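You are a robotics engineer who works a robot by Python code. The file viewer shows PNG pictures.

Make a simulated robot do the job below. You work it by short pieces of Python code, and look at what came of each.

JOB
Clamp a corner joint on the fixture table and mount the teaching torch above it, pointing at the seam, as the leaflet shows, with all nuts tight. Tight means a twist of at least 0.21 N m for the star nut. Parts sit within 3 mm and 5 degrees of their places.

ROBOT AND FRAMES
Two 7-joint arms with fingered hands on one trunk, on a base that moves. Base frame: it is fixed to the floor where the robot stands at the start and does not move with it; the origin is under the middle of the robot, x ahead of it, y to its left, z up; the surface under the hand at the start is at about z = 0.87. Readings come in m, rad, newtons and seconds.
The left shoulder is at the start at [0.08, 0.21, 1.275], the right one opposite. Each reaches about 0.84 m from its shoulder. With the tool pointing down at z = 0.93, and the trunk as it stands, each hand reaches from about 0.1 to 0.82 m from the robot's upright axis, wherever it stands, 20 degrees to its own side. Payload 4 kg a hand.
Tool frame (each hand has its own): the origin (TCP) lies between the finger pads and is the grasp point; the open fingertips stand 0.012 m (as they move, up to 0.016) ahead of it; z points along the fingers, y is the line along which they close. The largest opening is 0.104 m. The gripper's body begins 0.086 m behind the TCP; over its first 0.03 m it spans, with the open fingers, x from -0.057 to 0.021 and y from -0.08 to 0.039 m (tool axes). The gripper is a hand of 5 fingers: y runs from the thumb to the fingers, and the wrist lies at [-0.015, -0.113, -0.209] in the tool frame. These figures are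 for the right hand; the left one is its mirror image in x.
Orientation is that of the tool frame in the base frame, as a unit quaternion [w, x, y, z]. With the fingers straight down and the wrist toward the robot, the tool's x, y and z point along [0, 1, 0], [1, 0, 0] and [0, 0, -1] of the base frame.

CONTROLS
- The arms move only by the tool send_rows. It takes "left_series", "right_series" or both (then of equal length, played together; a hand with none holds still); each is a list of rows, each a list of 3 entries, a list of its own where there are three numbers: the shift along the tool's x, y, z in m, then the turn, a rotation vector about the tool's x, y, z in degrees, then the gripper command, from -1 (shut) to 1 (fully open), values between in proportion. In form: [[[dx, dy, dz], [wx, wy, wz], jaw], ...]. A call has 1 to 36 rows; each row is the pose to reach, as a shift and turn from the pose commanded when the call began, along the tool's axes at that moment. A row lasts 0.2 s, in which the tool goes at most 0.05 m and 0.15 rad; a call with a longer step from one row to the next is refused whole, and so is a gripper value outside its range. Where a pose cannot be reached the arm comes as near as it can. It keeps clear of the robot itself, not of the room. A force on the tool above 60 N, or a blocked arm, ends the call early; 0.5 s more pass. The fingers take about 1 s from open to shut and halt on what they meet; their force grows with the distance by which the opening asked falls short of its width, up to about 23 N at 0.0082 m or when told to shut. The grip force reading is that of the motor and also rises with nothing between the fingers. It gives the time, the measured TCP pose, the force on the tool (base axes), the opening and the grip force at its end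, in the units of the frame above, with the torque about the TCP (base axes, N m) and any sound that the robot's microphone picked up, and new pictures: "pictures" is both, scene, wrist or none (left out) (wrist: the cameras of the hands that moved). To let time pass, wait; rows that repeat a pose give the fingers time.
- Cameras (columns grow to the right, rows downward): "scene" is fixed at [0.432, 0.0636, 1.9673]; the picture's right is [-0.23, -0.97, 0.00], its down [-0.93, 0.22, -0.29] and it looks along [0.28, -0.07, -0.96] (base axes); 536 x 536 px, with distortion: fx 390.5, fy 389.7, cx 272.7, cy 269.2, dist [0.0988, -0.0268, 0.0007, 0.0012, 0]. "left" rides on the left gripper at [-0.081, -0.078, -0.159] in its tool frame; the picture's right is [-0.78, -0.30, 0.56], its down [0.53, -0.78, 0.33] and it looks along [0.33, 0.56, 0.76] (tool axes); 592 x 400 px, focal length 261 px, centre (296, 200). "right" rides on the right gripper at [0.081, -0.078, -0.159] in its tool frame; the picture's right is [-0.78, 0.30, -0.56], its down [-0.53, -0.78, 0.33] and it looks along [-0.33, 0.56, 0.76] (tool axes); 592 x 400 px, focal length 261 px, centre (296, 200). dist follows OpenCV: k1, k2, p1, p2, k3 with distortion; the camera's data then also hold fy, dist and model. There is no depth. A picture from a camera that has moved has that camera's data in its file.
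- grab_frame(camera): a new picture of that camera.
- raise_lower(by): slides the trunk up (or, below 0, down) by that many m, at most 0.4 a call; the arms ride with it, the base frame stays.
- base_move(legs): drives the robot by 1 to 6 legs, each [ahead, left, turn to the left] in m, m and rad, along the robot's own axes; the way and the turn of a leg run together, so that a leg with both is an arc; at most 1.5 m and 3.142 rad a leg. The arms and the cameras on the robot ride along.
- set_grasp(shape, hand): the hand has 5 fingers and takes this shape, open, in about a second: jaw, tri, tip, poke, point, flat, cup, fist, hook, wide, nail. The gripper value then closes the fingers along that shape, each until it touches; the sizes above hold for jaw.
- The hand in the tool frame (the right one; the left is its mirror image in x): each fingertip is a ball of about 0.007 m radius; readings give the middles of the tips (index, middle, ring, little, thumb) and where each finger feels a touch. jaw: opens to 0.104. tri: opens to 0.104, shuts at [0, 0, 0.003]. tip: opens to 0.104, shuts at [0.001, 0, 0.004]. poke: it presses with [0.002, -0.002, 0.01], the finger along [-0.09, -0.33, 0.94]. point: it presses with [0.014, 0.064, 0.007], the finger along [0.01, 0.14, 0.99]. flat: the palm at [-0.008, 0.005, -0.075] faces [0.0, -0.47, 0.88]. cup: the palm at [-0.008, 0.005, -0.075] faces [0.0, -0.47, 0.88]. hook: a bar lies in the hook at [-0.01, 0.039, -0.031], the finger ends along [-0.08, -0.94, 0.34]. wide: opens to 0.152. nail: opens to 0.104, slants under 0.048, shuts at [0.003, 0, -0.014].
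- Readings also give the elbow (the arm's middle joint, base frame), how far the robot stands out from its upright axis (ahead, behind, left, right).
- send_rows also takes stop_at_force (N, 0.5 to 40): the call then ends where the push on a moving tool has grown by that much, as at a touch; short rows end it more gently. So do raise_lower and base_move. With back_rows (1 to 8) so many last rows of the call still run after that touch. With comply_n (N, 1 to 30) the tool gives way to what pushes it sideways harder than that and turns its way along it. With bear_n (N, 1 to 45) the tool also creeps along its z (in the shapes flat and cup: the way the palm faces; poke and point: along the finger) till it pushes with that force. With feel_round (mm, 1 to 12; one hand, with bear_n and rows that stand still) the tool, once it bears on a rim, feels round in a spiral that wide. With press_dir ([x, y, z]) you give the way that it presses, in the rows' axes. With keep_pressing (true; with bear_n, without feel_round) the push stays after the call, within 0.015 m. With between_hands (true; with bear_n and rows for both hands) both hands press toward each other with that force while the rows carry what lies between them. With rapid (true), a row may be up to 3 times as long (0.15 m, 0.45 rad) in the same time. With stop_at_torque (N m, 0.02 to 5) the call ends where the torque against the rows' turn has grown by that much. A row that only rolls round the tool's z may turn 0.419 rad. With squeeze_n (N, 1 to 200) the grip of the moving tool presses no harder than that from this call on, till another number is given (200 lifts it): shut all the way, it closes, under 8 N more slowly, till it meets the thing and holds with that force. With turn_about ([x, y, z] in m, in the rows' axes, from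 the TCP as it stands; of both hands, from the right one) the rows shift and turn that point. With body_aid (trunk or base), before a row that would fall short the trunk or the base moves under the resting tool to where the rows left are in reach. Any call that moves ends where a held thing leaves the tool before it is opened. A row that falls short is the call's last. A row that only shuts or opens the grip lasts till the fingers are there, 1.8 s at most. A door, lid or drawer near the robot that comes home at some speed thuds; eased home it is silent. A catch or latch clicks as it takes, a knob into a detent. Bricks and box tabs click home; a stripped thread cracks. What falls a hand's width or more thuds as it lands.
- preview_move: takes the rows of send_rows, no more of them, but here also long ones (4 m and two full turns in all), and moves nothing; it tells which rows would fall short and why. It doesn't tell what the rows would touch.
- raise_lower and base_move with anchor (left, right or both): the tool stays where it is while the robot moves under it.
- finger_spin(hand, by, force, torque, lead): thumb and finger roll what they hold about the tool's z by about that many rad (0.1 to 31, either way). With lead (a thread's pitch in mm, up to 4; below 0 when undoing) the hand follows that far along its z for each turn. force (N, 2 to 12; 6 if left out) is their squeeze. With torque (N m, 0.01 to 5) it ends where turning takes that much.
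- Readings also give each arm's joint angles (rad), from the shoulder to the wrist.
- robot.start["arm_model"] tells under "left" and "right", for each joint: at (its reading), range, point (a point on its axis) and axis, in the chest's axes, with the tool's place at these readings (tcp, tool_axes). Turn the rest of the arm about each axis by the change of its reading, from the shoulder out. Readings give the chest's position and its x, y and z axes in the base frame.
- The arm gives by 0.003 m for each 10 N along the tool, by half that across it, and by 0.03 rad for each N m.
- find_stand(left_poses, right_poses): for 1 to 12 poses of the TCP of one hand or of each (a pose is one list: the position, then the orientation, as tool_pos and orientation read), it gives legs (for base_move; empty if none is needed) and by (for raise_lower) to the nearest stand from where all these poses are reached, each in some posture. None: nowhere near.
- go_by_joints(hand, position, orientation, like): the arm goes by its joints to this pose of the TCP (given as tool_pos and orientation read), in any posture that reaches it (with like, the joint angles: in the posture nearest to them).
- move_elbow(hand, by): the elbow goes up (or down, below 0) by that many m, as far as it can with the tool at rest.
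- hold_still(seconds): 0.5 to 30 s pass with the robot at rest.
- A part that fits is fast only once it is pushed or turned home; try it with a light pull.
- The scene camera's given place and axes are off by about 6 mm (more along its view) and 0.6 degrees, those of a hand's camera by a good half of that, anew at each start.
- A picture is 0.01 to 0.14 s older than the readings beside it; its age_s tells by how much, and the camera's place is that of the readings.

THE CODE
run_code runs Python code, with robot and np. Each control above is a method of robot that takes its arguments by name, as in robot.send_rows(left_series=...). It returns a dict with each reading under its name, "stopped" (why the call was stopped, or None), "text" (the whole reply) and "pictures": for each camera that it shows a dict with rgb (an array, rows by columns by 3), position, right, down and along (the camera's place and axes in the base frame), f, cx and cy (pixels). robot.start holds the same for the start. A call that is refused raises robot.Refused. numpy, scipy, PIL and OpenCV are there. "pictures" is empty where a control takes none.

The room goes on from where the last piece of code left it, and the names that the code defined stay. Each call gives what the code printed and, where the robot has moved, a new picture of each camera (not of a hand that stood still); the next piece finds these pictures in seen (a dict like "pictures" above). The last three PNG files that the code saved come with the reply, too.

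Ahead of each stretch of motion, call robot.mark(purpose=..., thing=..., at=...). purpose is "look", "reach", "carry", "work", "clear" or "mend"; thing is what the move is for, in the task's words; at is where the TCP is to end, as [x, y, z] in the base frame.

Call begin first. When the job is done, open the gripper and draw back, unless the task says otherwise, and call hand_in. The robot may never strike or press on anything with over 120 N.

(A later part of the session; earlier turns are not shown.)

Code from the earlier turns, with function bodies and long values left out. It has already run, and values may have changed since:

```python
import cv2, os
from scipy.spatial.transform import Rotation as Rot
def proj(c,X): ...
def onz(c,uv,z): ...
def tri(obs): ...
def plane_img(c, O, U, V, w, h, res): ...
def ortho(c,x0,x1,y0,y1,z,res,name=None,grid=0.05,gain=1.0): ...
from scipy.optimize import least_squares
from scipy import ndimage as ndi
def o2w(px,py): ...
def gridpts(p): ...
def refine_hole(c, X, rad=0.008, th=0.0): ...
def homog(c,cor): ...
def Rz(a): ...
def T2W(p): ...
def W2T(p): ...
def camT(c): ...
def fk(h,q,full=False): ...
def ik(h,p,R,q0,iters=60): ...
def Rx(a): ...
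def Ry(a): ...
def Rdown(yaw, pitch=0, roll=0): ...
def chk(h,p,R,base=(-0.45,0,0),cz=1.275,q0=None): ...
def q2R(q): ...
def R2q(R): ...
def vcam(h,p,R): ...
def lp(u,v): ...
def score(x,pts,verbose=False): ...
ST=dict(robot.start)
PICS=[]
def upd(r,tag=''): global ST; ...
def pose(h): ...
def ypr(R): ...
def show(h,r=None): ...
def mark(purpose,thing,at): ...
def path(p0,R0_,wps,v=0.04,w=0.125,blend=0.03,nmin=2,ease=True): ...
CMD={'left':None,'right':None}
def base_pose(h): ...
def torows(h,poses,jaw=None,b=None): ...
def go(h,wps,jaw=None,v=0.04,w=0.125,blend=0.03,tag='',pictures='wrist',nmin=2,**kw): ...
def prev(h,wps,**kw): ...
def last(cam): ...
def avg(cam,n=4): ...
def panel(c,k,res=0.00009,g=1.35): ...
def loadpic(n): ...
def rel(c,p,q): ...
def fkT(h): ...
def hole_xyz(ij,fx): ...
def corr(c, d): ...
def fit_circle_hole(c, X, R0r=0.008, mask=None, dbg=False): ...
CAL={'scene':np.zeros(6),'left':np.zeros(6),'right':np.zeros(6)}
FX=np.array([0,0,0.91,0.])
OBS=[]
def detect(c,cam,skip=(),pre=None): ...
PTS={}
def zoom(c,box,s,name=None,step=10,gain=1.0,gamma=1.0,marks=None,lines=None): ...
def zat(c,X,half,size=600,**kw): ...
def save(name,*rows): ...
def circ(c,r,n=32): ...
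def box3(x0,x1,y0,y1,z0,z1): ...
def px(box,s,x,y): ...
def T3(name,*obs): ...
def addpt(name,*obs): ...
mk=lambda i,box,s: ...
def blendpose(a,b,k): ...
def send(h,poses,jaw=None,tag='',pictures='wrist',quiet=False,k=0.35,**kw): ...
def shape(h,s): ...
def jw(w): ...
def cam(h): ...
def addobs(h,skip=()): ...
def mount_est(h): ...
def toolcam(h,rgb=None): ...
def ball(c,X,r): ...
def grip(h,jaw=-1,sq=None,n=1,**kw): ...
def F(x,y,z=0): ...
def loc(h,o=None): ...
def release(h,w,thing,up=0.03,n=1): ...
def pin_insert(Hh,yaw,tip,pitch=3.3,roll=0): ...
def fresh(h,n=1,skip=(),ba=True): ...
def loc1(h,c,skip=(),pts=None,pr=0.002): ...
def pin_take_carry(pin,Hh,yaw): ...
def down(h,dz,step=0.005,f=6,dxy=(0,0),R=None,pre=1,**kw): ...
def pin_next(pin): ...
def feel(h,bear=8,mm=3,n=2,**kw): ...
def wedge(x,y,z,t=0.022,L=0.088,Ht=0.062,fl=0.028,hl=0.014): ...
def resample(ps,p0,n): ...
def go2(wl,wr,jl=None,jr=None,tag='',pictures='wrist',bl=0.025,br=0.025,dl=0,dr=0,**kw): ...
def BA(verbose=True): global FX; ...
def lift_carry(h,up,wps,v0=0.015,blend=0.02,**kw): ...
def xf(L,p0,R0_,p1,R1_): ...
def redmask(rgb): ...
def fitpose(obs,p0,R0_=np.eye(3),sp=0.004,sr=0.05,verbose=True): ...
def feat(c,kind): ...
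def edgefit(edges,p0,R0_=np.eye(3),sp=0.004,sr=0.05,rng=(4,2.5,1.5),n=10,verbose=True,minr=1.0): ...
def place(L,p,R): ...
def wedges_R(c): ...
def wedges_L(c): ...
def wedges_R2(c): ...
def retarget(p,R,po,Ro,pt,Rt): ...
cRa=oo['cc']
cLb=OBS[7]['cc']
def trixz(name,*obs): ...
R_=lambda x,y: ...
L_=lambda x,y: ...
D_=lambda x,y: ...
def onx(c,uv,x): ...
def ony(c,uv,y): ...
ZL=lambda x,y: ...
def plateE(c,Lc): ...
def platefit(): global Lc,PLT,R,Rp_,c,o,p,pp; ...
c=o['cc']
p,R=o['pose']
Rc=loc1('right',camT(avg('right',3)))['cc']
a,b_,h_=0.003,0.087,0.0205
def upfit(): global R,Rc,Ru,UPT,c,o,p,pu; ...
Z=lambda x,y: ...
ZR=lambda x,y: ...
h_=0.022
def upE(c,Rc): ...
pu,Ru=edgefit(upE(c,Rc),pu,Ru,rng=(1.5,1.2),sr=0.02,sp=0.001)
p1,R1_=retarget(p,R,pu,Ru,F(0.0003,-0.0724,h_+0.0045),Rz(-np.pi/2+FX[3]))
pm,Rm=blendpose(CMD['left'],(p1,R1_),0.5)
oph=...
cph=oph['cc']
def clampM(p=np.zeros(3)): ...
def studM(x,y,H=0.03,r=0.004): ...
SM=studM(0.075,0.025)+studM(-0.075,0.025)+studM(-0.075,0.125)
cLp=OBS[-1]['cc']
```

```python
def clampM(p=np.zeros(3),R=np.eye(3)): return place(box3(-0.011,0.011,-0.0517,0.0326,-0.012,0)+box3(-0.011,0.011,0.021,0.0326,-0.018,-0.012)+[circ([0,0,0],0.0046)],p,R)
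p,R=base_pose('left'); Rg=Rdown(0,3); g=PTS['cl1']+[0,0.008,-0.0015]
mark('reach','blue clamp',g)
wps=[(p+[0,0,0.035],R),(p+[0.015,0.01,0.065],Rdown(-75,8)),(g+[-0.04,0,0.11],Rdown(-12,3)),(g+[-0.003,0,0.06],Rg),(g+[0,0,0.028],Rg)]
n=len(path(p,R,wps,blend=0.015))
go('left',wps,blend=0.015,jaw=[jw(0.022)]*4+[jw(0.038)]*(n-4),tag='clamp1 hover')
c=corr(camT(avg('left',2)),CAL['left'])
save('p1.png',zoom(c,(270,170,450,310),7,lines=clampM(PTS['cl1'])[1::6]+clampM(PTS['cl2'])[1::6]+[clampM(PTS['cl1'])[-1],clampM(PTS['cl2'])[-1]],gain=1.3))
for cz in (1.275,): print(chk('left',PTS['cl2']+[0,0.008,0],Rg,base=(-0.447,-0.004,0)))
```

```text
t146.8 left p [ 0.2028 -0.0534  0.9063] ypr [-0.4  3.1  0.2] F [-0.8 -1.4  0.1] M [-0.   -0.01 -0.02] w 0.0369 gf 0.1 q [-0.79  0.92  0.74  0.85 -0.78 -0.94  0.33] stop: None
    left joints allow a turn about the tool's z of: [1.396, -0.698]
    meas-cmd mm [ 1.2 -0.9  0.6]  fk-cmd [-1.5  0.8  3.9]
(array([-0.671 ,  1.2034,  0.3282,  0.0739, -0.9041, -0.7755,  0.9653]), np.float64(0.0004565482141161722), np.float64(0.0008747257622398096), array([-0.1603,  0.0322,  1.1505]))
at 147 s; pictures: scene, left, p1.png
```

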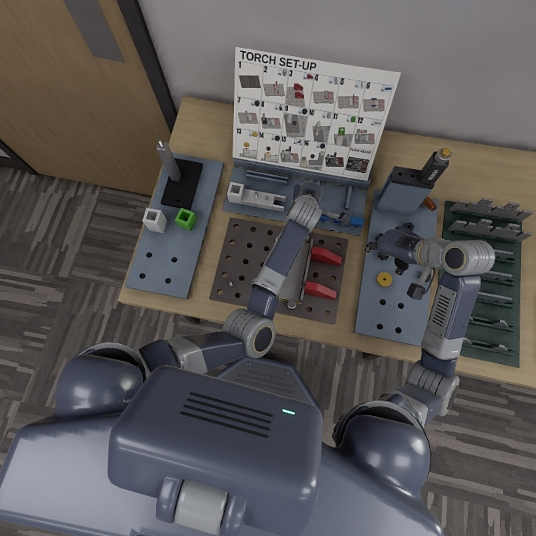

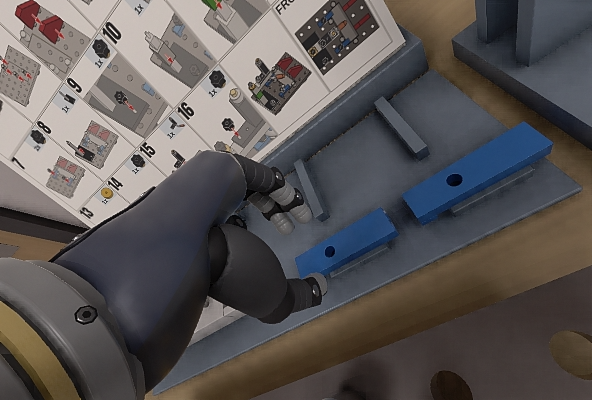

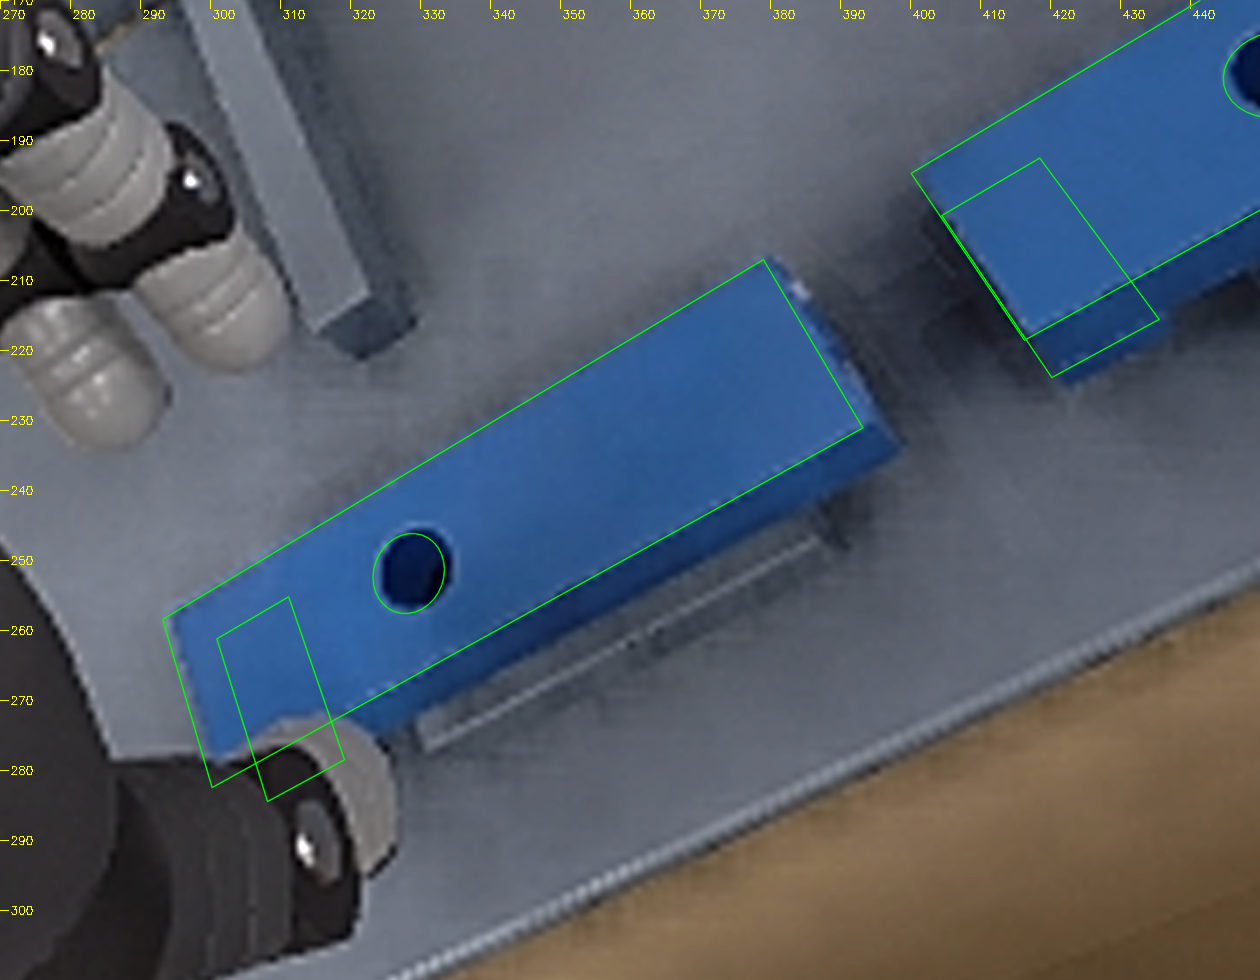

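```python
o=loc1('left',camT(last('left')),pts=[(PTS['cl1'],px((270,170),7,417,569)),(PTS['cl2'],np.array([454.2,180.0]))])
CMD['left']=(0.6*o['pose'][0]+0.4*CMD['left'][0],CMD['left'][1])
g=PTS['cl1']+[0,0.008,-0.001]
go('left',[(g,Rg)],v=0.012,pictures='none',stop_at_force=4)
grip('left',-1,sq=10,pictures='none')
assert 0.016<ST['left_grip_width']<0.025
p,R=base_pose('left'); S1=F(0.075,0.025); hov=S1+[0,0.008,0.031+0.012+0.006-0.001]
mark('carry','blue clamp',S1+[0,0.008,0.017])
lift_carry('left',0.02,[(p+[0,0,0.05],R),(p+[-0.02,0.03,0.092],R),(hov+[0.025,-0.008,0.018],Rg),(hov,Rg)],tag='clamp1 over')
o=loc1('left',camT(avg('left',3))); c=o['cc']; p,R=o['pose']; Rc=loc1('right',camT(avg('right',3)))['cc']; print(ST['left_fingertips'])
SM=studM(0.075,0.025,0.031)+studM(-0.075,0.025,0.031)+studM(-0.075,0.125,0.025)
Wt=clampM(p+[0,-0.008,0.001])
save('p1.png',[zoom(c,(260,170,420,310),5,lines=Wt+SM,gain=1.3),zat(Rc,p,0.07,700,gain=1.8,lines=Wt+SM)])
```

```text
loc1 n=0 [ 0.2027 -0.0517  0.9071] [-0.32  3.11  0.21] d [-1.   0.4  0.1  0.1  0.2  0.1]
t148.5 left p [ 0.2024 -0.0521  0.8774] ypr [-0.5  3.1  0.2] F [-0.4 -0.3 -0.2] M [ 0.02 -0.02  0.01] w 0.0369 gf 0.1 q [-0.78  0.9   0.77  0.78 -0.81 -0.86  0.37] stop: None
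    left joints allow a turn about the tool's z of: [1.396, -0.698]
    meas-cmd mm [ 0.8  0.4 -0.8]  fk-cmd [-2.9  0.9  1.3]
t149.8 left p [ 0.2032 -0.0526  0.8775] ypr [-0.4  3.1  0.2] F [-0.3  0.5  0.3] M [ 0.01 -0.02  0.03] w 0.0183 gf 9.8 q [-0.78  0.91  0.76  0.77 -0.82 -0.86  0.37] stop: None
    left_mean force: [0.27, 0.02, 0.1] | left_touch: [[-0.0097, 0.0118, 0.0036], [0.0086, 0.0111, 0.0031], -, -, [0.0001, -0.0103, 0.0029]] | right_mean force: [-0.14, 0.25, -0.18] | left joints allow a turn about the tool's z of: [1.396, -0.698]
    meas-cmd mm [ 1.3 -0.2 -0.4]  fk-cmd [-2.  -0.3  2.7]
    tips [[-0.0088, 0.0161, 0.0038], [0.0084, 0.0161, 0.0041], [0.0252, -0.0064, -0.0576], [0.0357, -0.0083, -0.0626], [0.0002, -0.0175, 0.0025]]
t152.5 left p [0.0773 0.0322 0.9558] ypr [0.1 2.8 0.1] F [ 0.8  0.2 -2.4] M [ 0.02 -0.01 -0.01] w 0.0164 gf 10.3 q [-1.1   0.57  0.88  1.67 -0.55 -1.32  0.09] stop: None
    left_touch: [[-0.0093, 0.0106, 0.0033], [0.0091, 0.0111, 0.0032], -, -, [-0.0006, -0.0116, 0.0032]] | left joints allow a turn about the tool's z of: [3.491, -2.618]
    meas-cmd mm [ 0.3 -0.5  1.4]  fk-cmd [-2.9  0.9  3.2]
  loc1 n=6 [0.0768 0.0329 0.9558] [0.13 2.86 0.12] d [-1.1 -0.6 -0.6  0.2  0.5  0.2]
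  loc1 n=14 [ 0.0313 -0.2482  1.0336] [60.03 -0.07  0.31] d [ 1.1 -0.1  1.   2.  -0.7 -1. ]
[[-0.0094, 0.0162, 0.0053], [0.0091, 0.0165, 0.0032], [0.0254, -0.0049, -0.0659], [0.0372, -0.0057, -0.0719], [0.0005, -0.0159, 0.0026]]
box 211 3 scale 6.863
at 153 s; pictures: scene, left, p1.png
```

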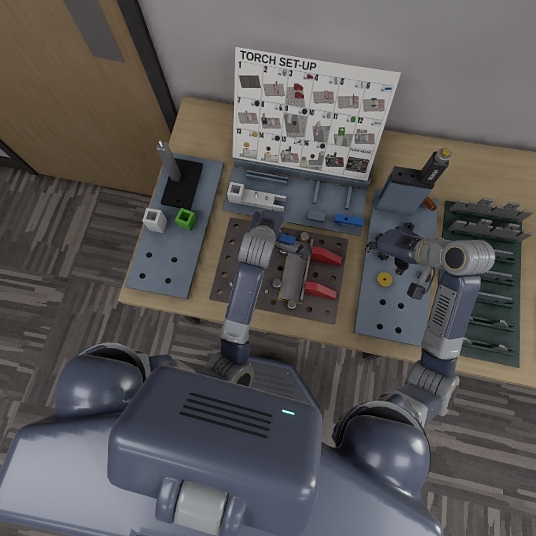

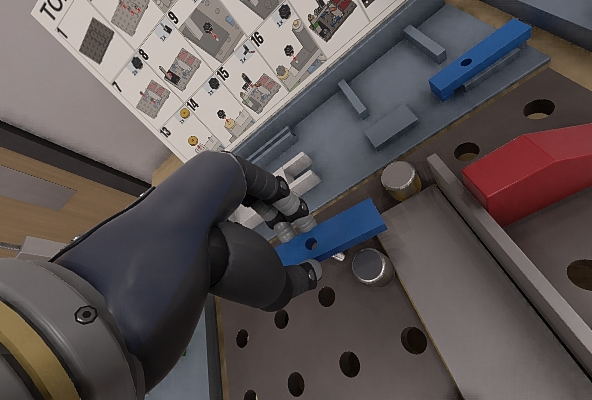

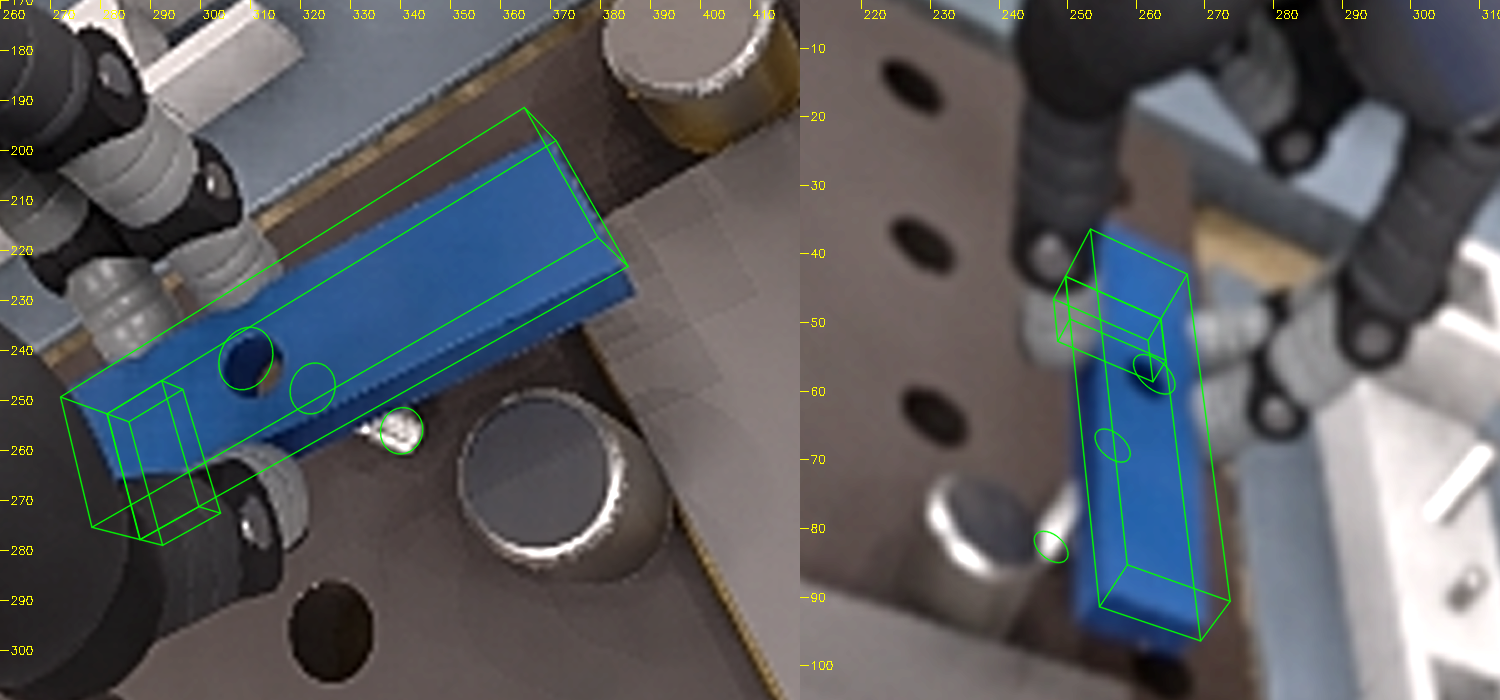

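```python
Z=lambda x,y:px((260,170),5,x,y); ZR=lambda x,y:px((211,3),6.863,x-800,y)
cw,ct,ch=0.011,-0.0517,0.0326
pk,Rk=fitpose([(c,[cw,ct,0],Z(552,140)),(c,[-cw,ct,0],Z(606,268)),(c,[-cw,ct,-0.012],Z(635,296)),(c,[0,0,0],Z(252,366)),(c,[cw,ch,0],Z(70,392)),(Rc,[-cw,ch,0],ZR(1108,220)),(Rc,[0,0,0],ZR(1148,377)),(Rc,[-cw,ct,-0.012],ZR(1075,622))],p+[0,-0.008,0.001],sr=0.2)
def clE(c,Rc): return [(c,'blue',[cw,ct,0],[cw,-0.015,0]),(c,'blue',[-cw,ct,-0.012],[-cw,-0.003,-0.012]),(c,'gray',[-cw,ct,0],[-cw,-0.003,0]),(c,'blue',[cw,ch,0],[-0.005,ch,0]),(c,'blue',[cw,ct,-0.012],[-cw,ct,-0.012]),(Rc,'blue',[cw,ct,0],[cw,-0.015,0]),(Rc,'blue',[-cw,ct,-0.012],[-cw,0,-0.012]),(Rc,'blue',[cw,ct,-0.012],[-cw,ct,-0.012]),(Rc,'blue',[cw,ch,0],[-cw,ch,0])]
pk,Rk=edgefit(clE(c,Rc),pk,Rk,rng=(2,1.5,1.2),sr=0.1)
Wt=clampM(pk,Rk); print(pk+Rk@[0,0,-0.012]-S1)
save('p1.png',[zoom(c,(260,170,420,310),5,lines=Wt,gain=1.3),zat(Rc,p,0.07,700,gain=1.8,lines=Wt)])
```

```text
fit [0.0772 0.0254 0.9537] rot deg [ 4.85  6.71 -1.54] res [-0.9  0.   0.8 -1.   0.3  1.2  0.1 -0.7 -1.2 -0.  -1.4  0.8  0.1  1.  -0.3 -1.2]
edgefit [0.0759 0.0239 0.9557] rot deg [ 8.37 -2.58 -0.09] sd [0.2 0.2 0.3] [0.4 0.8 0.4] res [(10, -0.1), (9, 0.3), (10, 0.1), (2, -0.6), (10, -0.0), (10, -0.3), (7, -0.4), (9, 0.4), (10, 0.0)]
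[-0.0005  0.0009  0.0375]
box 211 3 scale 6.863
at 153 s; pictures: p1.png
```

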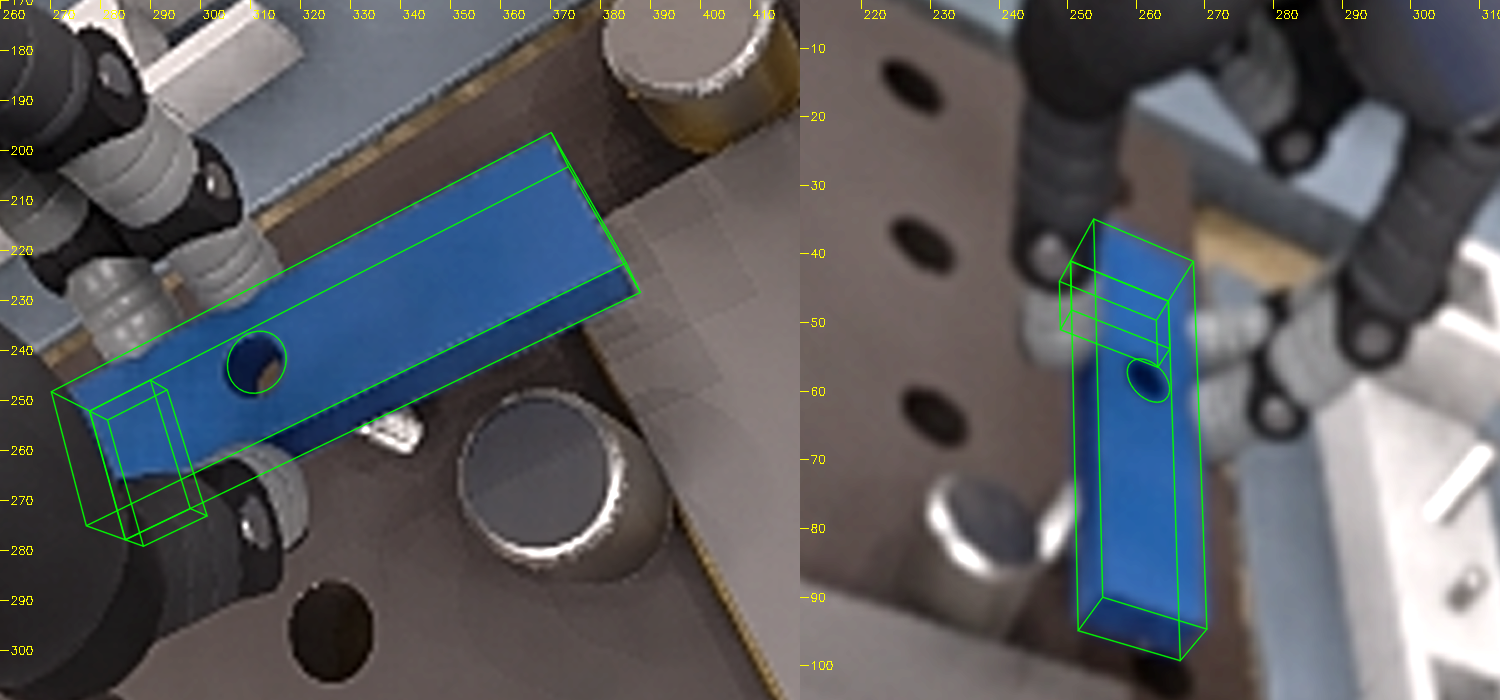

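```python
def feat(c,kind):
    a=c['rgb'].astype(np.float32)
    f={'red':lambda:a[...,0]-a[...,1],'blue':lambda:a[...,2]-a[...,0],'green':lambda:a[...,1]-a[...,2],'yellow':lambda:a[...,0]-a[...,2],'gray':lambda:a.mean(2),'B':lambda:a[...,2],'R':lambda:a[...,0],'G':lambda:a[...,1]}[kind]()
    return np.ascontiguousarray(f,np.float32)
def edgefit(edges,p0,R0_=np.eye(3),sp=0.004,sr=0.05,rng=(4,2.5,1.5),n=10,verbose=True,minr=1.0):
    """edges: (cam, kind, A, B[, pol]) segments or (cam, kind, points(N,3), None[, pol]) curves"""
    fc={}; x=np.zeros(6); sr=np.ones(3)*sr; sp=np.ones(3)*sp
    def P(x): return p0+x[:3],Rot.from_rotvec(x[3:]).as_matrix()@R0_
    for rg in rng:
        p,R=P(x); M=[]
        for e in edges:
            c,kind,A,B=e[:4]; pol=e[4] if len(e)>4 else 0
            if (id(c),kind) not in fc: fc[(id(c),kind)]=feat(c,kind)
            f=fc[(id(c),kind)]
            Xm=np.array(A,float) if B is None else np.array(A)+np.linspace(0.05,0.95,n)[:,None]*(np.array(B,float)-np.array(A))
            uv=proj(c,p+Xm@R.T); t=np.gradient(uv,axis=0); t/=np.linalg.norm(t,axis=1,keepdims=True); nr=np.c_[-t[:,1],t[:,0]]
            ss=np.arange(-rg-1.5,rg+1.51,0.1); v=0
            for a in((-1,0,1) if B is not None else (-.5,0,.5)):
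                g=(uv[:,None,:]+a*t[:,None,:]+ss[None,:,None]*nr[:,None,:]).astype(np.float32); v=v+cv2.remap(f,g[...,0],g[...,1],cv2.INTER_CUBIC)/3
            gr=ndi.gaussian_filter1d(v,5,axis=1,order=1)*10
            gr=np.abs(gr) if pol==0 else gr*pol
            gr[:,np.abs(ss)>rg]=0; k=gr.argmax(1)
            ok=(gr.max(1)>minr)&(np.abs(ss[k])<rg-0.15)&(uv[:,0]>2)&(uv[:,1]>2)&(uv[:,0]<f.shape[1]-3)&(uv[:,1]<f.shape[0]-3)
            M.append((c,Xm[ok],(uv+ss[k][:,None]*nr)[ok],nr[ok]))
        def res(x,split=False):
            p,R=P(x); o=[((proj(c,p+X@R.T)-U)*nr).sum(1)/0.5 if len(X) else np.zeros(0) for c,X,U,nr in M]
            return o if split else np.concatenate(o+[x[:3]/sp,x[3:]/sr])
        s=least_squares(res,x,loss='soft_l1',x_scale=0.001); x=s.x
    p,R=P(x)
    if verbose:
        sd=np.sqrt(np.diag(np.linalg.inv(s.jac.T@s.jac)))
        print('edgefit',p,'rot deg',np.round(Rot.from_matrix(R).as_rotvec(degrees=True),2),'sd',np.round(sd[:3]*1000,1),np.round(np.degrees(sd[3:]),1),'res',[(len(a),round(float(np.mean(a))*.5,1)) if len(a) else 0 for a in res(x,True)])
    return p,R
def arc(c,r,a0=0,a1=360,n=20):
    t=np.radians(np.linspace(a0,a1,n)); return np.array(c)+np.c_[r*np.cos(t),r*np.sin(t),0*t]
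cw,ct,ch=0.0109,-0.0517,0.0320
def clL(c): return [(c,'blue',[cw,ct,0],[cw,-0.015,0]),(c,'blue',[-cw,ct,-0.012],[-cw,-0.003,-0.012]),(c,'B',[-cw,ct,0],[-cw,-0.003,0]),(c,'blue',[cw,ch,0],[-0.003,ch,0]),(c,'blue',[cw,ct,-0.012],[-cw,ct,-0.012]),(c,'B',arc([0,0,0],0.0046),None)]
def clR(Rc): return [(Rc,'blue',[cw,ct,0],[cw,-0.015,0]),(Rc,'blue',[-cw,ct,-0.012],[-cw,0,-0.012]),(Rc,'B',[-cw,ct,0],[-cw,0,0]),(Rc,'B',[cw,ct,0],[-cw,ct,0]),(Rc,'blue',[cw,ch,0],[-cw,ch,0]),(Rc,'B',arc([0,0,0],0.0046),None)]
ch1=[c_ for c_ in PICS if c_['tag']=='clamp1 hover'][0]; och=loc1('left',camT(ch1),pts=[(PTS['cl1'],px((270,170),7,417,569)),(PTS['cl2'],np.array([454.2,180.0]))])
edgefit(clL(och['cc']),PTS['cl1'],sp=0.0005,sr=0.002,rng=(2,1.5))
pk,Rk=edgefit(clL(c)+clR(Rc),np.array([0.0766,0.0246,0.9547]),Rot.from_rotvec(np.radians([6.5,2,-1])).as_matrix(),rng=(2.5,2,1.5,1.2),sr=0.1)
Wt=clampM(pk,Rk); print(pk+Rk@[0,0,-0.012]-S1)
save('p1.png',[zoom(c,(260,170,420,310),5,lines=Wt,gain=1.3),zat(Rc,p,0.07,700,gain=1.8,lines=Wt)])
```

```text
loc1 n=0 [ 0.2027 -0.0517  0.9071] [-0.32  3.11  0.21] d [-1.   0.4  0.1  0.1  0.2  0.1]
edgefit [ 0.2018 -0.0603  0.8797] rot deg [ 0.05 -0.03  0.03] sd [0.2 0.1 0.4] [0.1 0.1 0.1] res [(10, 0.0), (10, -0.3), (10, 0.1), (10, -0.3), (10, -0.1), (20, 0.0)]
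edgefit [0.0755 0.0244 0.9558] rot deg [ 7.91 -2.05  0.1 ] sd [0.2 0.1 0.2] [0.3 0.6 0.3] res [(10, -0.0), (10, -0.1), (10, -0.0), 0, (10, 0.1), (20, 0.0), (10, -0.1), (9, -0.1), (10, 0.1), (10, 0.1), (10, -0.1), (20, 0.5)]
[-0.001   0.0013  0.0375]
box 211 3 scale 6.863
at 153 s; pictures: p1.png
```

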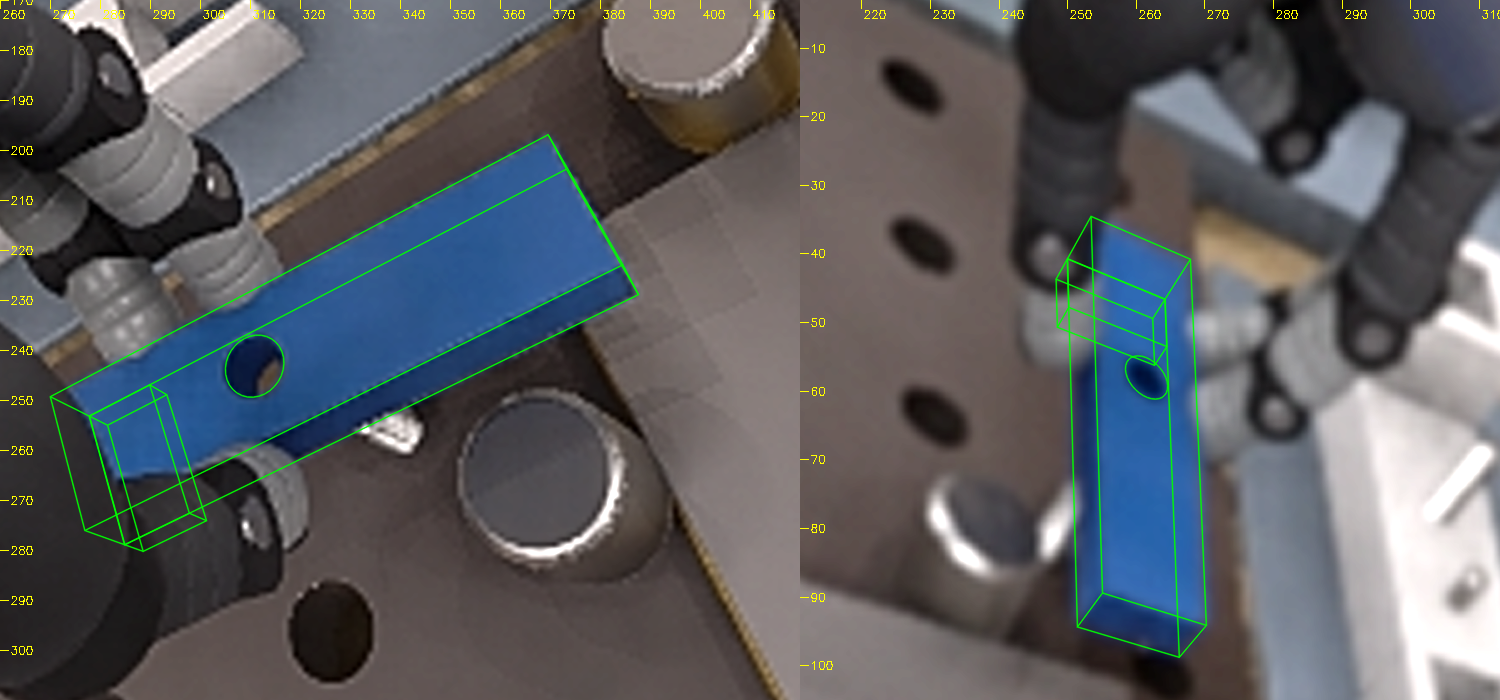

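```python
for t0_ in (2,4):
    pk,Rk=edgefit(clL(c)+clR(Rc),np.array([0.0766,0.0248,0.9547]),Rot.from_rotvec(np.radians([t0_,1,-2])).as_matrix(),rng=(4,3,2,1.5,1.2),sr=0.1)
Wt=clampM(pk,Rk); print(pk+Rk@[0,0,-0.012]-S1)
save('p1.png',[zoom(c,(260,170,420,310),5,lines=Wt,gain=1.3),zat(Rc,p,0.07,700,gain=1.8,lines=Wt)],[zoom(c,(260,220,340,290),10,gain=1.6),zoom(Rc,(235,25,285,75),14,gain=2.0)])
```

```text
edgefit [0.0755 0.0244 0.9558] rot deg [ 7.88 -2.01  0.09] sd [0.2 0.1 0.2] [0.3 0.6 0.3] res [(10, -0.0), (10, -0.1), (10, -0.0), 0, (10, 0.1), (20, 0.0), (10, -0.1), (9, -0.1), (10, 0.1), (10, 0.1), (10, -0.1), (20, 0.5)]
edgefit [0.0755 0.0244 0.9558] rot deg [ 7.86 -2.01  0.1 ] sd [0.2 0.1 0.2] [0.3 0.6 0.3] res [(10, -0.0), (10, -0.1), (10, -0.0), 0, (10, 0.1), (20, 0.0), (10, -0.1), (9, -0.2), (10, 0.1), (10, 0.1), (10, -0.1), (20, 0.5)]
[-0.001   0.0013  0.0375]
box 211 3 scale 6.863
at 153 s; pictures: p1.png
```

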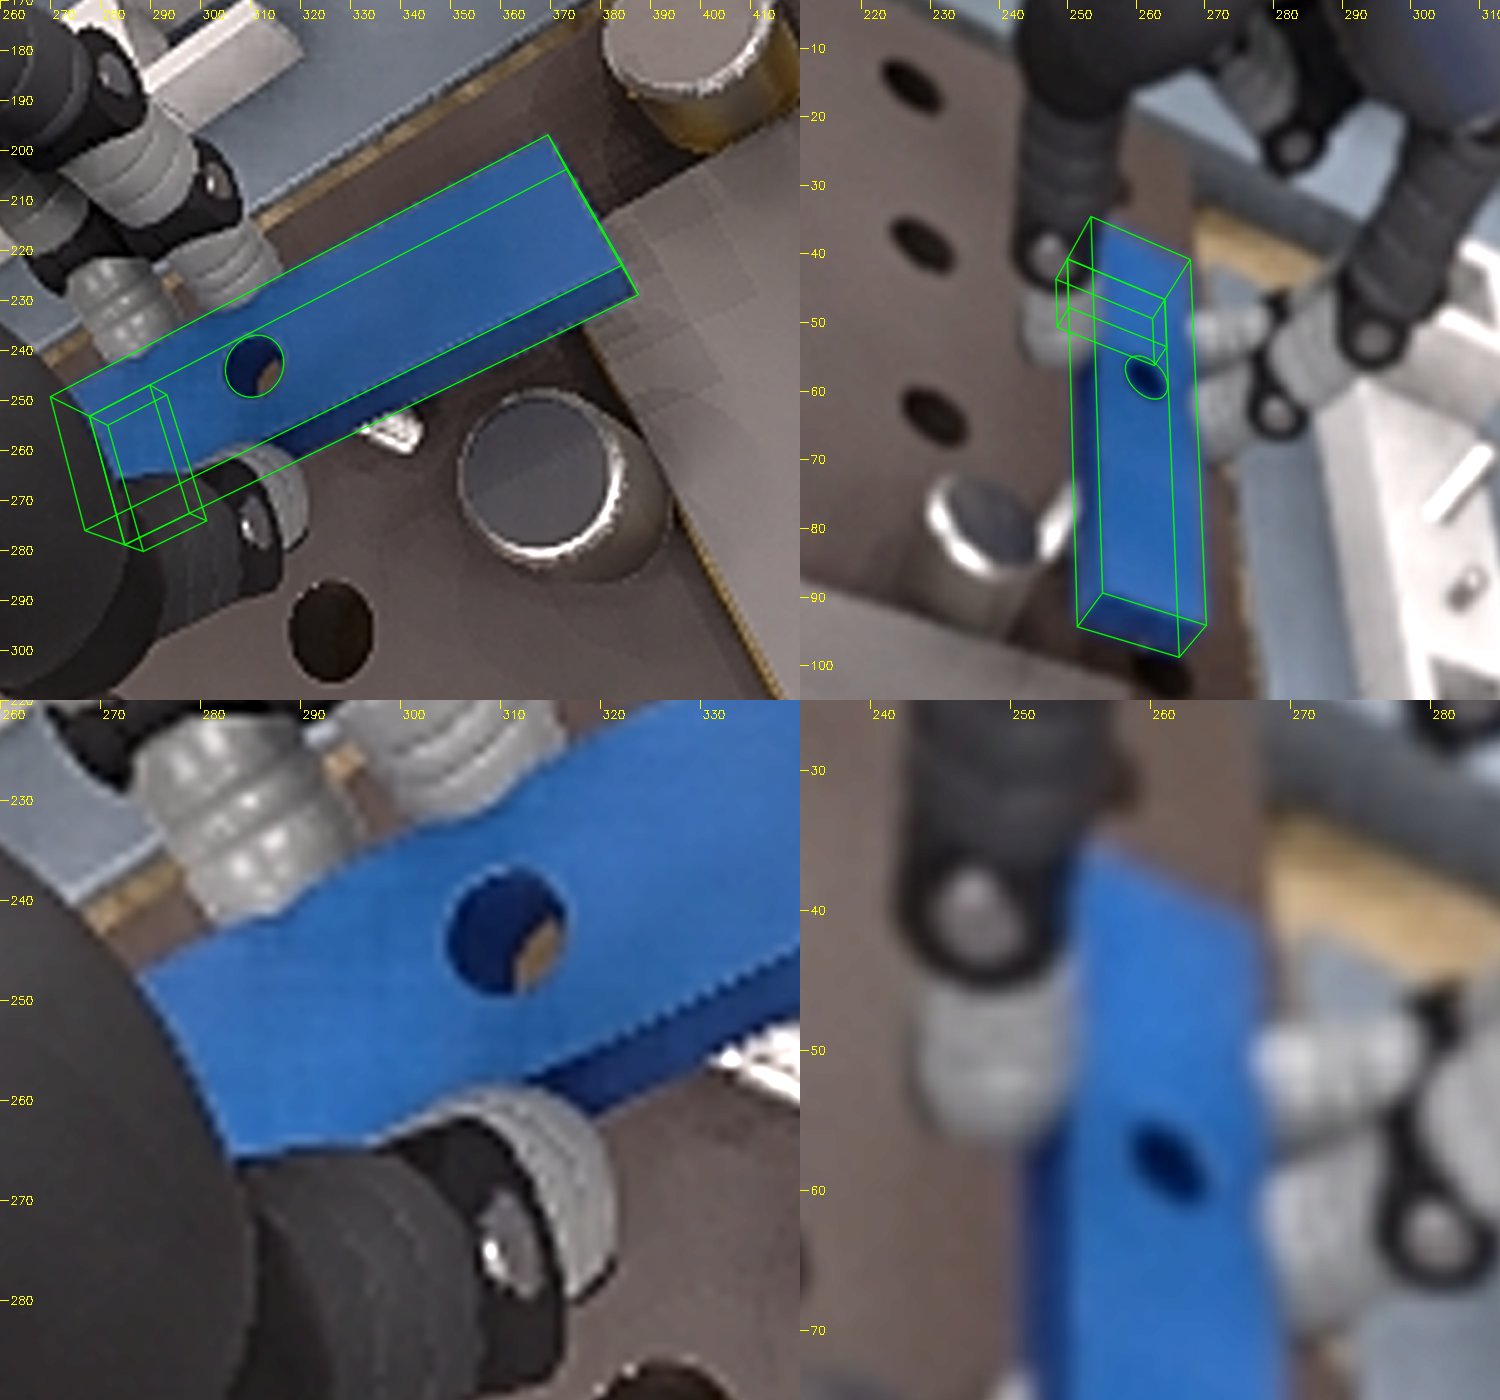

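```python
def clL(c): return [(c,'blue',[cw,ct,0],[cw,-0.015,0]),(c,'blue',[-cw,ct,-0.012],[-cw,-0.003,-0.012]),(c,'B',[-cw,ct,0],[-cw,-0.003,0]),(c,'blue',[cw,ct,-0.012],[-cw,ct,-0.012]),(c,'B',arc([0,0,0],0.0046),None)]
CMD['left']=(0.6*p+0.4*CMD['left'][0],CMD['left'][1]); KT=(R.T@(pk-p),R.T@Rk)
p1,R1_=retarget(p,R,pk,Rk,S1+[0,0,0.031+0.012+0.003],Rx(np.radians(-2))@Rz(FX[3])); print(p1-p,ypr(R1_))
send('left',[blendpose(CMD['left'],(p1,R1_),0.5),(p1,R1_)],tag='clamp1 low')
def clfit(S):
    global o,c,p,R,Rc,pk,Rk,KT
    o=loc1('left',camT(avg('left',2))); c=o['cc']; p,R=o['pose']; Rc=loc1('right',camT(avg('right',3)))['cc']
    pk,Rk=edgefit(clL(c)+clR(Rc),p+R@KT[0],R@KT[1],rng=(3,2,1.5,1.2),sr=0.1); KT=(R.T@(pk-p),R.T@Rk)
    Wt=clampM(pk,Rk); print('hole bottom - stud',pk+Rk@[0,0,-0.012]-S)
    save('p1.png',[zoom(c,(260,170,420,310),5,lines=Wt,gain=1.3),zat(Rc,p,0.07,700,gain=1.8,lines=Wt)])
clfit(S1)
```

```text
[ 0.0015  0.0002 -0.0049] [ 0.2473  0.8115 -9.7449]
t153.4 left p [0.0783 0.0329 0.9513] ypr [ 0.4  1.  -9.9] F [-0.3 -0.1 -2.1] M [ 0.04 -0.01  0.  ] w 0.0164 gf 10.4 q [-1.08  0.58  0.98  1.69 -0.35 -1.32  0.04] stop: None
    left_touch: [[-0.0088, 0.0111, 0.0044], [0.0094, 0.0105, 0.0026], -, -, [-0.0005, -0.0104, 0.003]] | left joints allow a turn about the tool's z of: [3.491, -2.793]
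    meas-cmd mm [ 0.1 -0.2  0.3]  fk-cmd [-2.8 -0.2  2.7]
  loc1 n=5 [0.0782 0.0328 0.951 ] [ 0.53  0.85 -9.86] d [-1.  -0.1 -0.4  0.4  0.4  0.6]
  loc1 n=14 [ 0.0313 -0.2478  1.0336] [60.02 -0.09  0.32] d [ 1.3 -0.2  1.   2.2 -0.5 -1.2]
edgefit [0.0771 0.0244 0.9523] rot deg [-2.05 -0.23  0.2 ] sd [0.1 0.1 0.2] [0.3 0.6 0.2] res [(10, -0.0), (10, -0.1), (10, 0.0), (10, 0.2), (20, 0.0), (10, -0.1), (10, -0.0), (10, 0.1), (9, 0.2), (10, -0.1), (20, 0.4)]
hole bottom - stud [ 0.0001 -0.0008  0.0338]
box 210 6 scale 6.863
at 153 s; pictures: scene, left, p1.png
```

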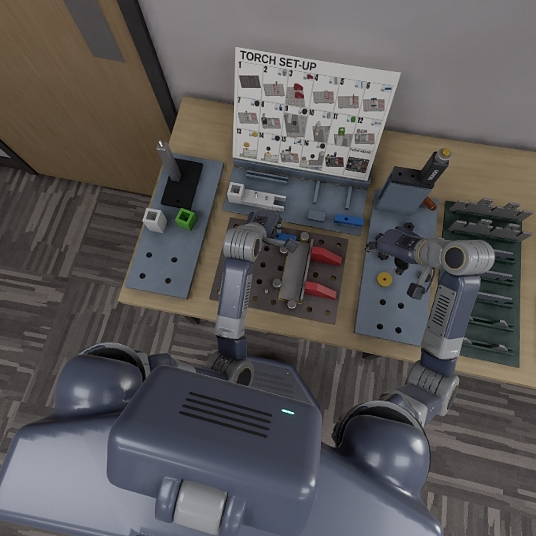

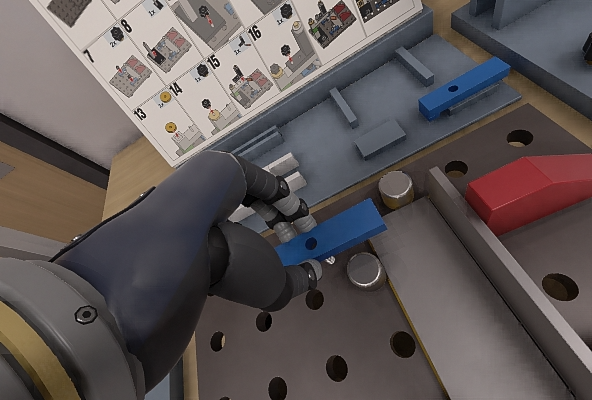

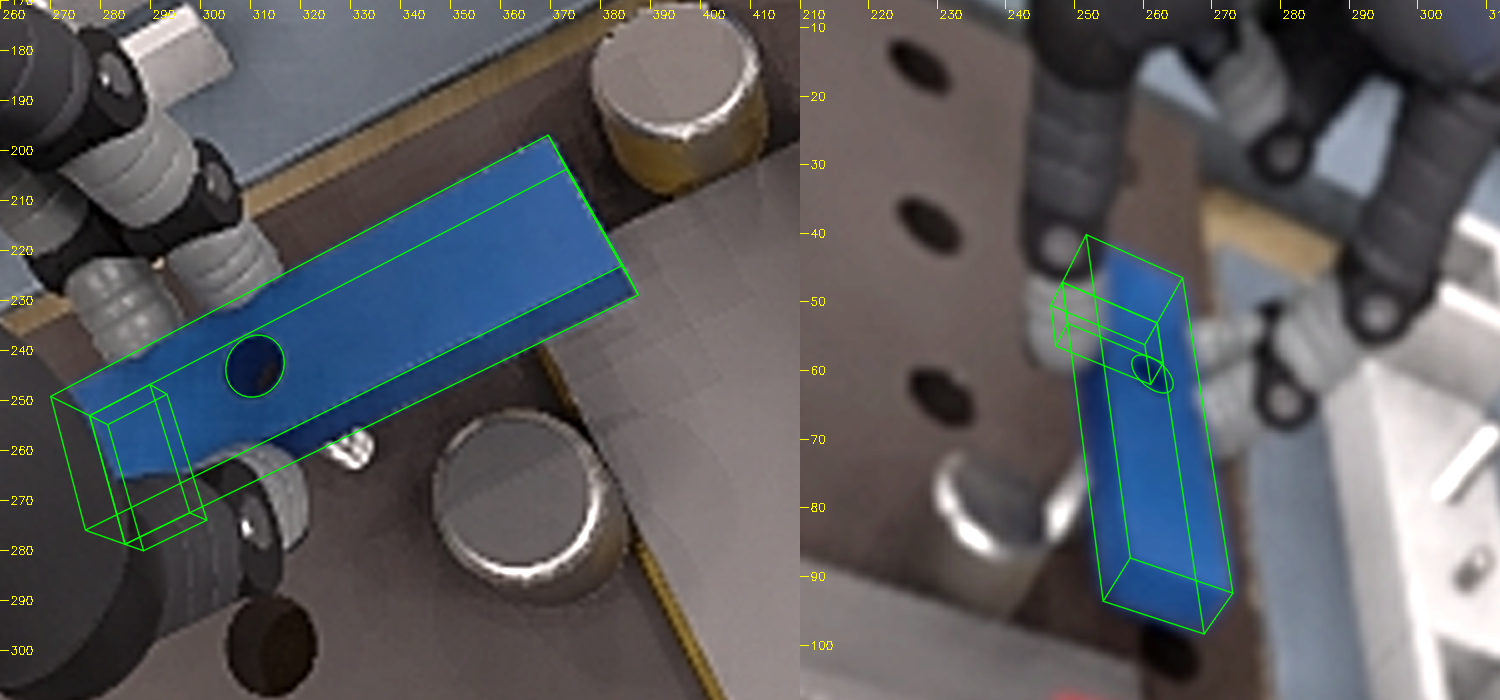

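```python
CMD['left']=(0.7*p+0.3*CMD['left'][0],R)
p1,R1_=retarget(p,R,pk,Rk,S1+[0,0,0.031+0.012+0.002],Rz(FX[3]))
ps=[(p1,R1_)]+[(p1-[0,0,0.005*k],R1_) for k in range(1,7)]
send('left',ps,stop_at_force=4,tag='clamp1 down')
clfit(S1)
```

```text
t155.6 left p [0.0772 0.0342 0.9233] ypr [ 0.   1.  -8.2] F [ 0.6  0.3 -1. ] M [ 0.04 -0.05  0.01] w 0.0154 gf 10.1 q [-1.09  0.52  0.98  1.64 -0.35 -1.24  0.07] stop: stopped in row 7 (left hand): the force on the tool changed by as much as was asked; the commanded pose now lies on the row's line, as far along as the tool got
    left_touch: [[-0.0092, 0.0106, 0.0035], [0.0095, 0.0116, 0.0044], -, -, [0.0002, -0.0118, 0.0031]] | left joints allow a turn about the tool's z of: [3.316, -2.793] | stopped in row 7 (left hand): the force on the tool changed by as much as was asked; the commanded pose now lies on the row's line, as far along as the tool got
    meas-cmd mm [-1.   1.1  2.9]  fk-cmd [-2.7  0.7  5.7]
  loc1 n=6 [0.0779 0.0331 0.9236] [ 0.01  0.91 -7.93] d [-0.8  0.4  0.7  0.1 -0.1 -0.1]
  loc1 n=14 [ 0.0311 -0.2478  1.0337] [60.05 -0.08  0.3 ] d [ 1.2 -0.1  1.   1.9 -0.7 -0.8]
edgefit [0.0767 0.0244 0.9247] rot deg [ 0.8  -1.45 -1.4 ] sd [0.2 0.1 0.2] [0.3 0.7 0.3] res [(10, 0.0), (6, 0.1), (10, 0.0), (10, 0.0), (12, 0.3), (10, -0.4), (4, -0.2), (9, 0.2), (10, -0.0), (10, -0.2), (12, 0.3)]
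hole bottom - stud [ 0.     -0.0001  0.0063]
box 205 23 scale 7.292
at 156 s; pictures: scene, left, p1.png
```

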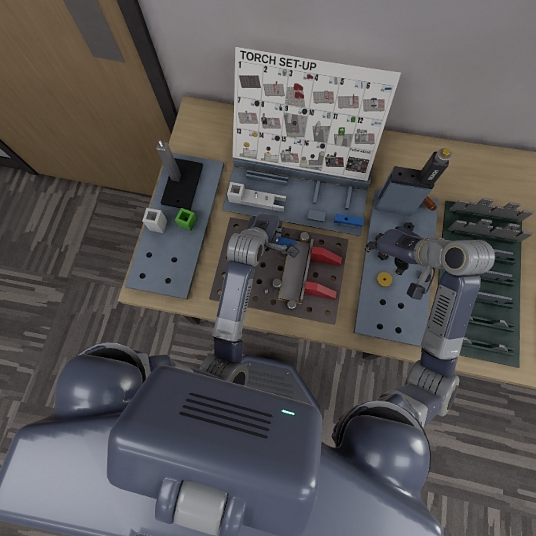

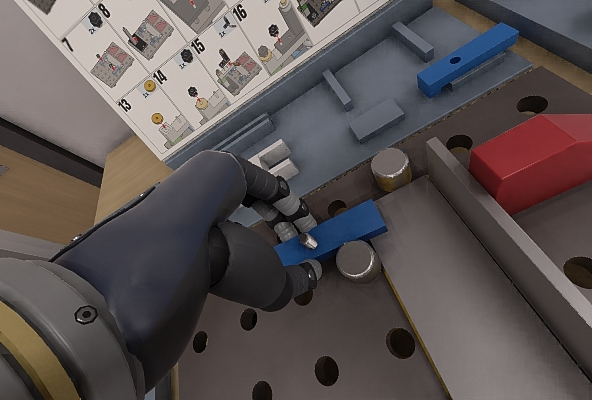

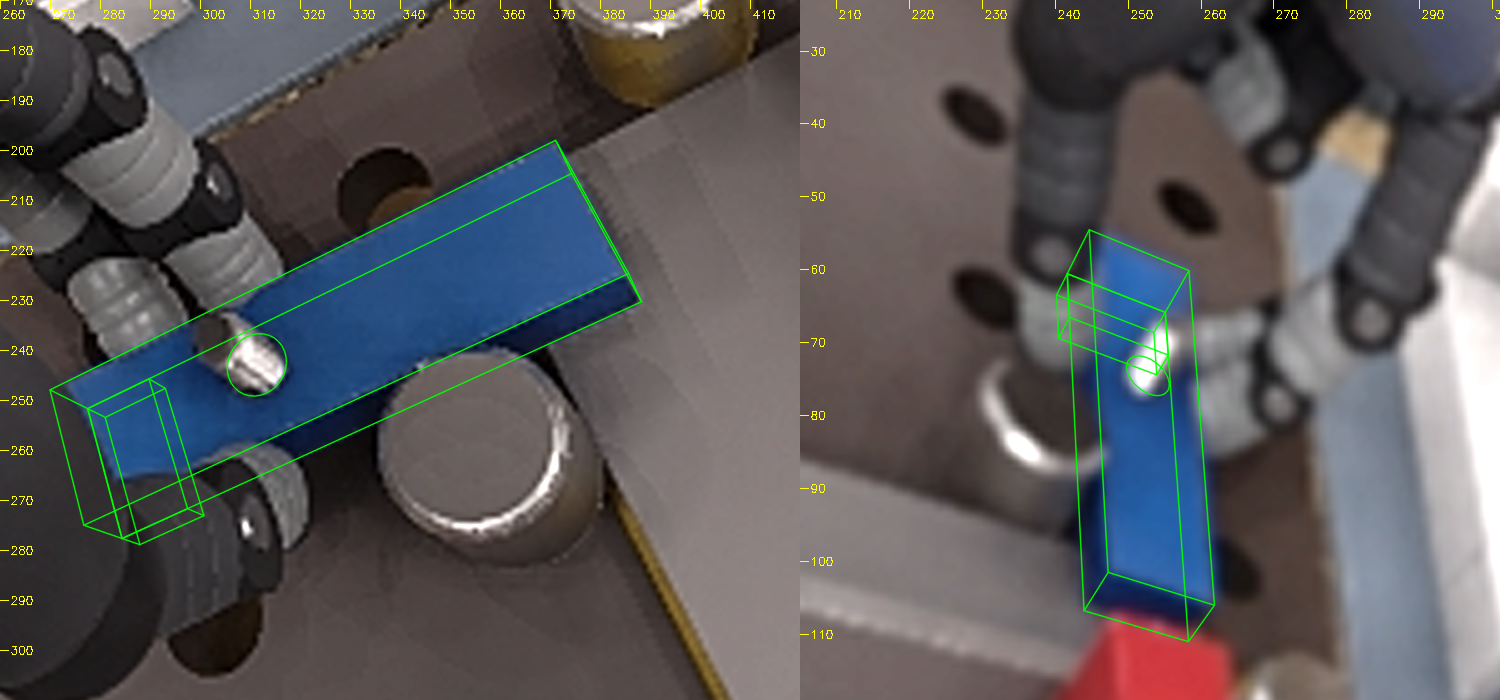

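```python
CMD['left']=(p,R); release('left',0.034,'blue clamp',up=0.05)
p,R=base_pose('left'); g=PTS['cl2']+[0,0.007,-0.001]
mark('reach','blue clamp',g)
shape('right','tri')
go2([(p+[0,0,0.045],R),(p+[-0.005,0.03,0.075],Rdown(-8,0,-4)),(np.array([0.02,0.19,1.01]),Rdown(-42))],[(g+[-0.04,-0.02,0.12],Rdown(12,3)),(g+[-0.003,0,0.06],Rg),(g+[0,0,0.028],Rg)],jr=jw(0.038),bl=0.015,br=0.015,tag='clamp2 hover')
c=corr(camT(avg('right',3)),CAL['right']); Lc=loc1('left',camT(avg('left',2)))['cc']
save('p1.png',[zoom(c,(200,170,340,310),6,lines=clampM(PTS['cl2']),gain=1.6),zat(Lc,S1+[0,0,0.01],0.06,840,lines=clampM(S1+[0,0,0.018]),gain=1.3)])
```

```text
tri 0.0949 [[0.0081, 0.0584, 0.0035], [-0.0092, 0.0541, 0.0042], [-0.0251, -0.0069, -0.0551], [-0.0365, -0.0088, -0.0614], [0.0, -0.0604, 0.0017]]
t161.5 left p [0.0216 0.1895 1.0088] ypr [-41.9  -0.1  -0.1] F [-1.2  0.4 -0.4] M [-0.01 -0.04 -0.01] w 0.0333 gf 0.0 q [-0.47  0.65  0.9   1.88  0.09 -2.   -1.07] stop: None
    left joints allow a turn about the tool's z of: [0.0, -4.189] | right joints allow a turn about the tool's z of: [1.571, -1.571]
    meas-cmd mm [ 1.6 -0.5 -1.2]
t161.5 right p [ 0.2016 -0.1552  0.905 ] ypr [0.3 2.7 0. ] F [0.4 1.  0. ] M [-0.01 -0.02  0.03] w 0.0381 gf 0.0 q [ 0.33  0.74 -0.77  1.18  0.23 -1.09  0.42] stop: None
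    left joints allow a turn about the tool's z of: [0.0, -4.189] | right joints allow a turn about the tool's z of: [1.571, -1.571]
    meas-cmd mm [-0.2  0.1 -0.5]
  loc1 n=15 [0.0205 0.1892 1.0092] [-41.8   -0.24  -0.02] d [ 0.   0.4  0.  -0.4 -1.2 -0.7]
box 309 69 scale 8.400
at 162 s; pictures: scene, right, left, p1.png
```

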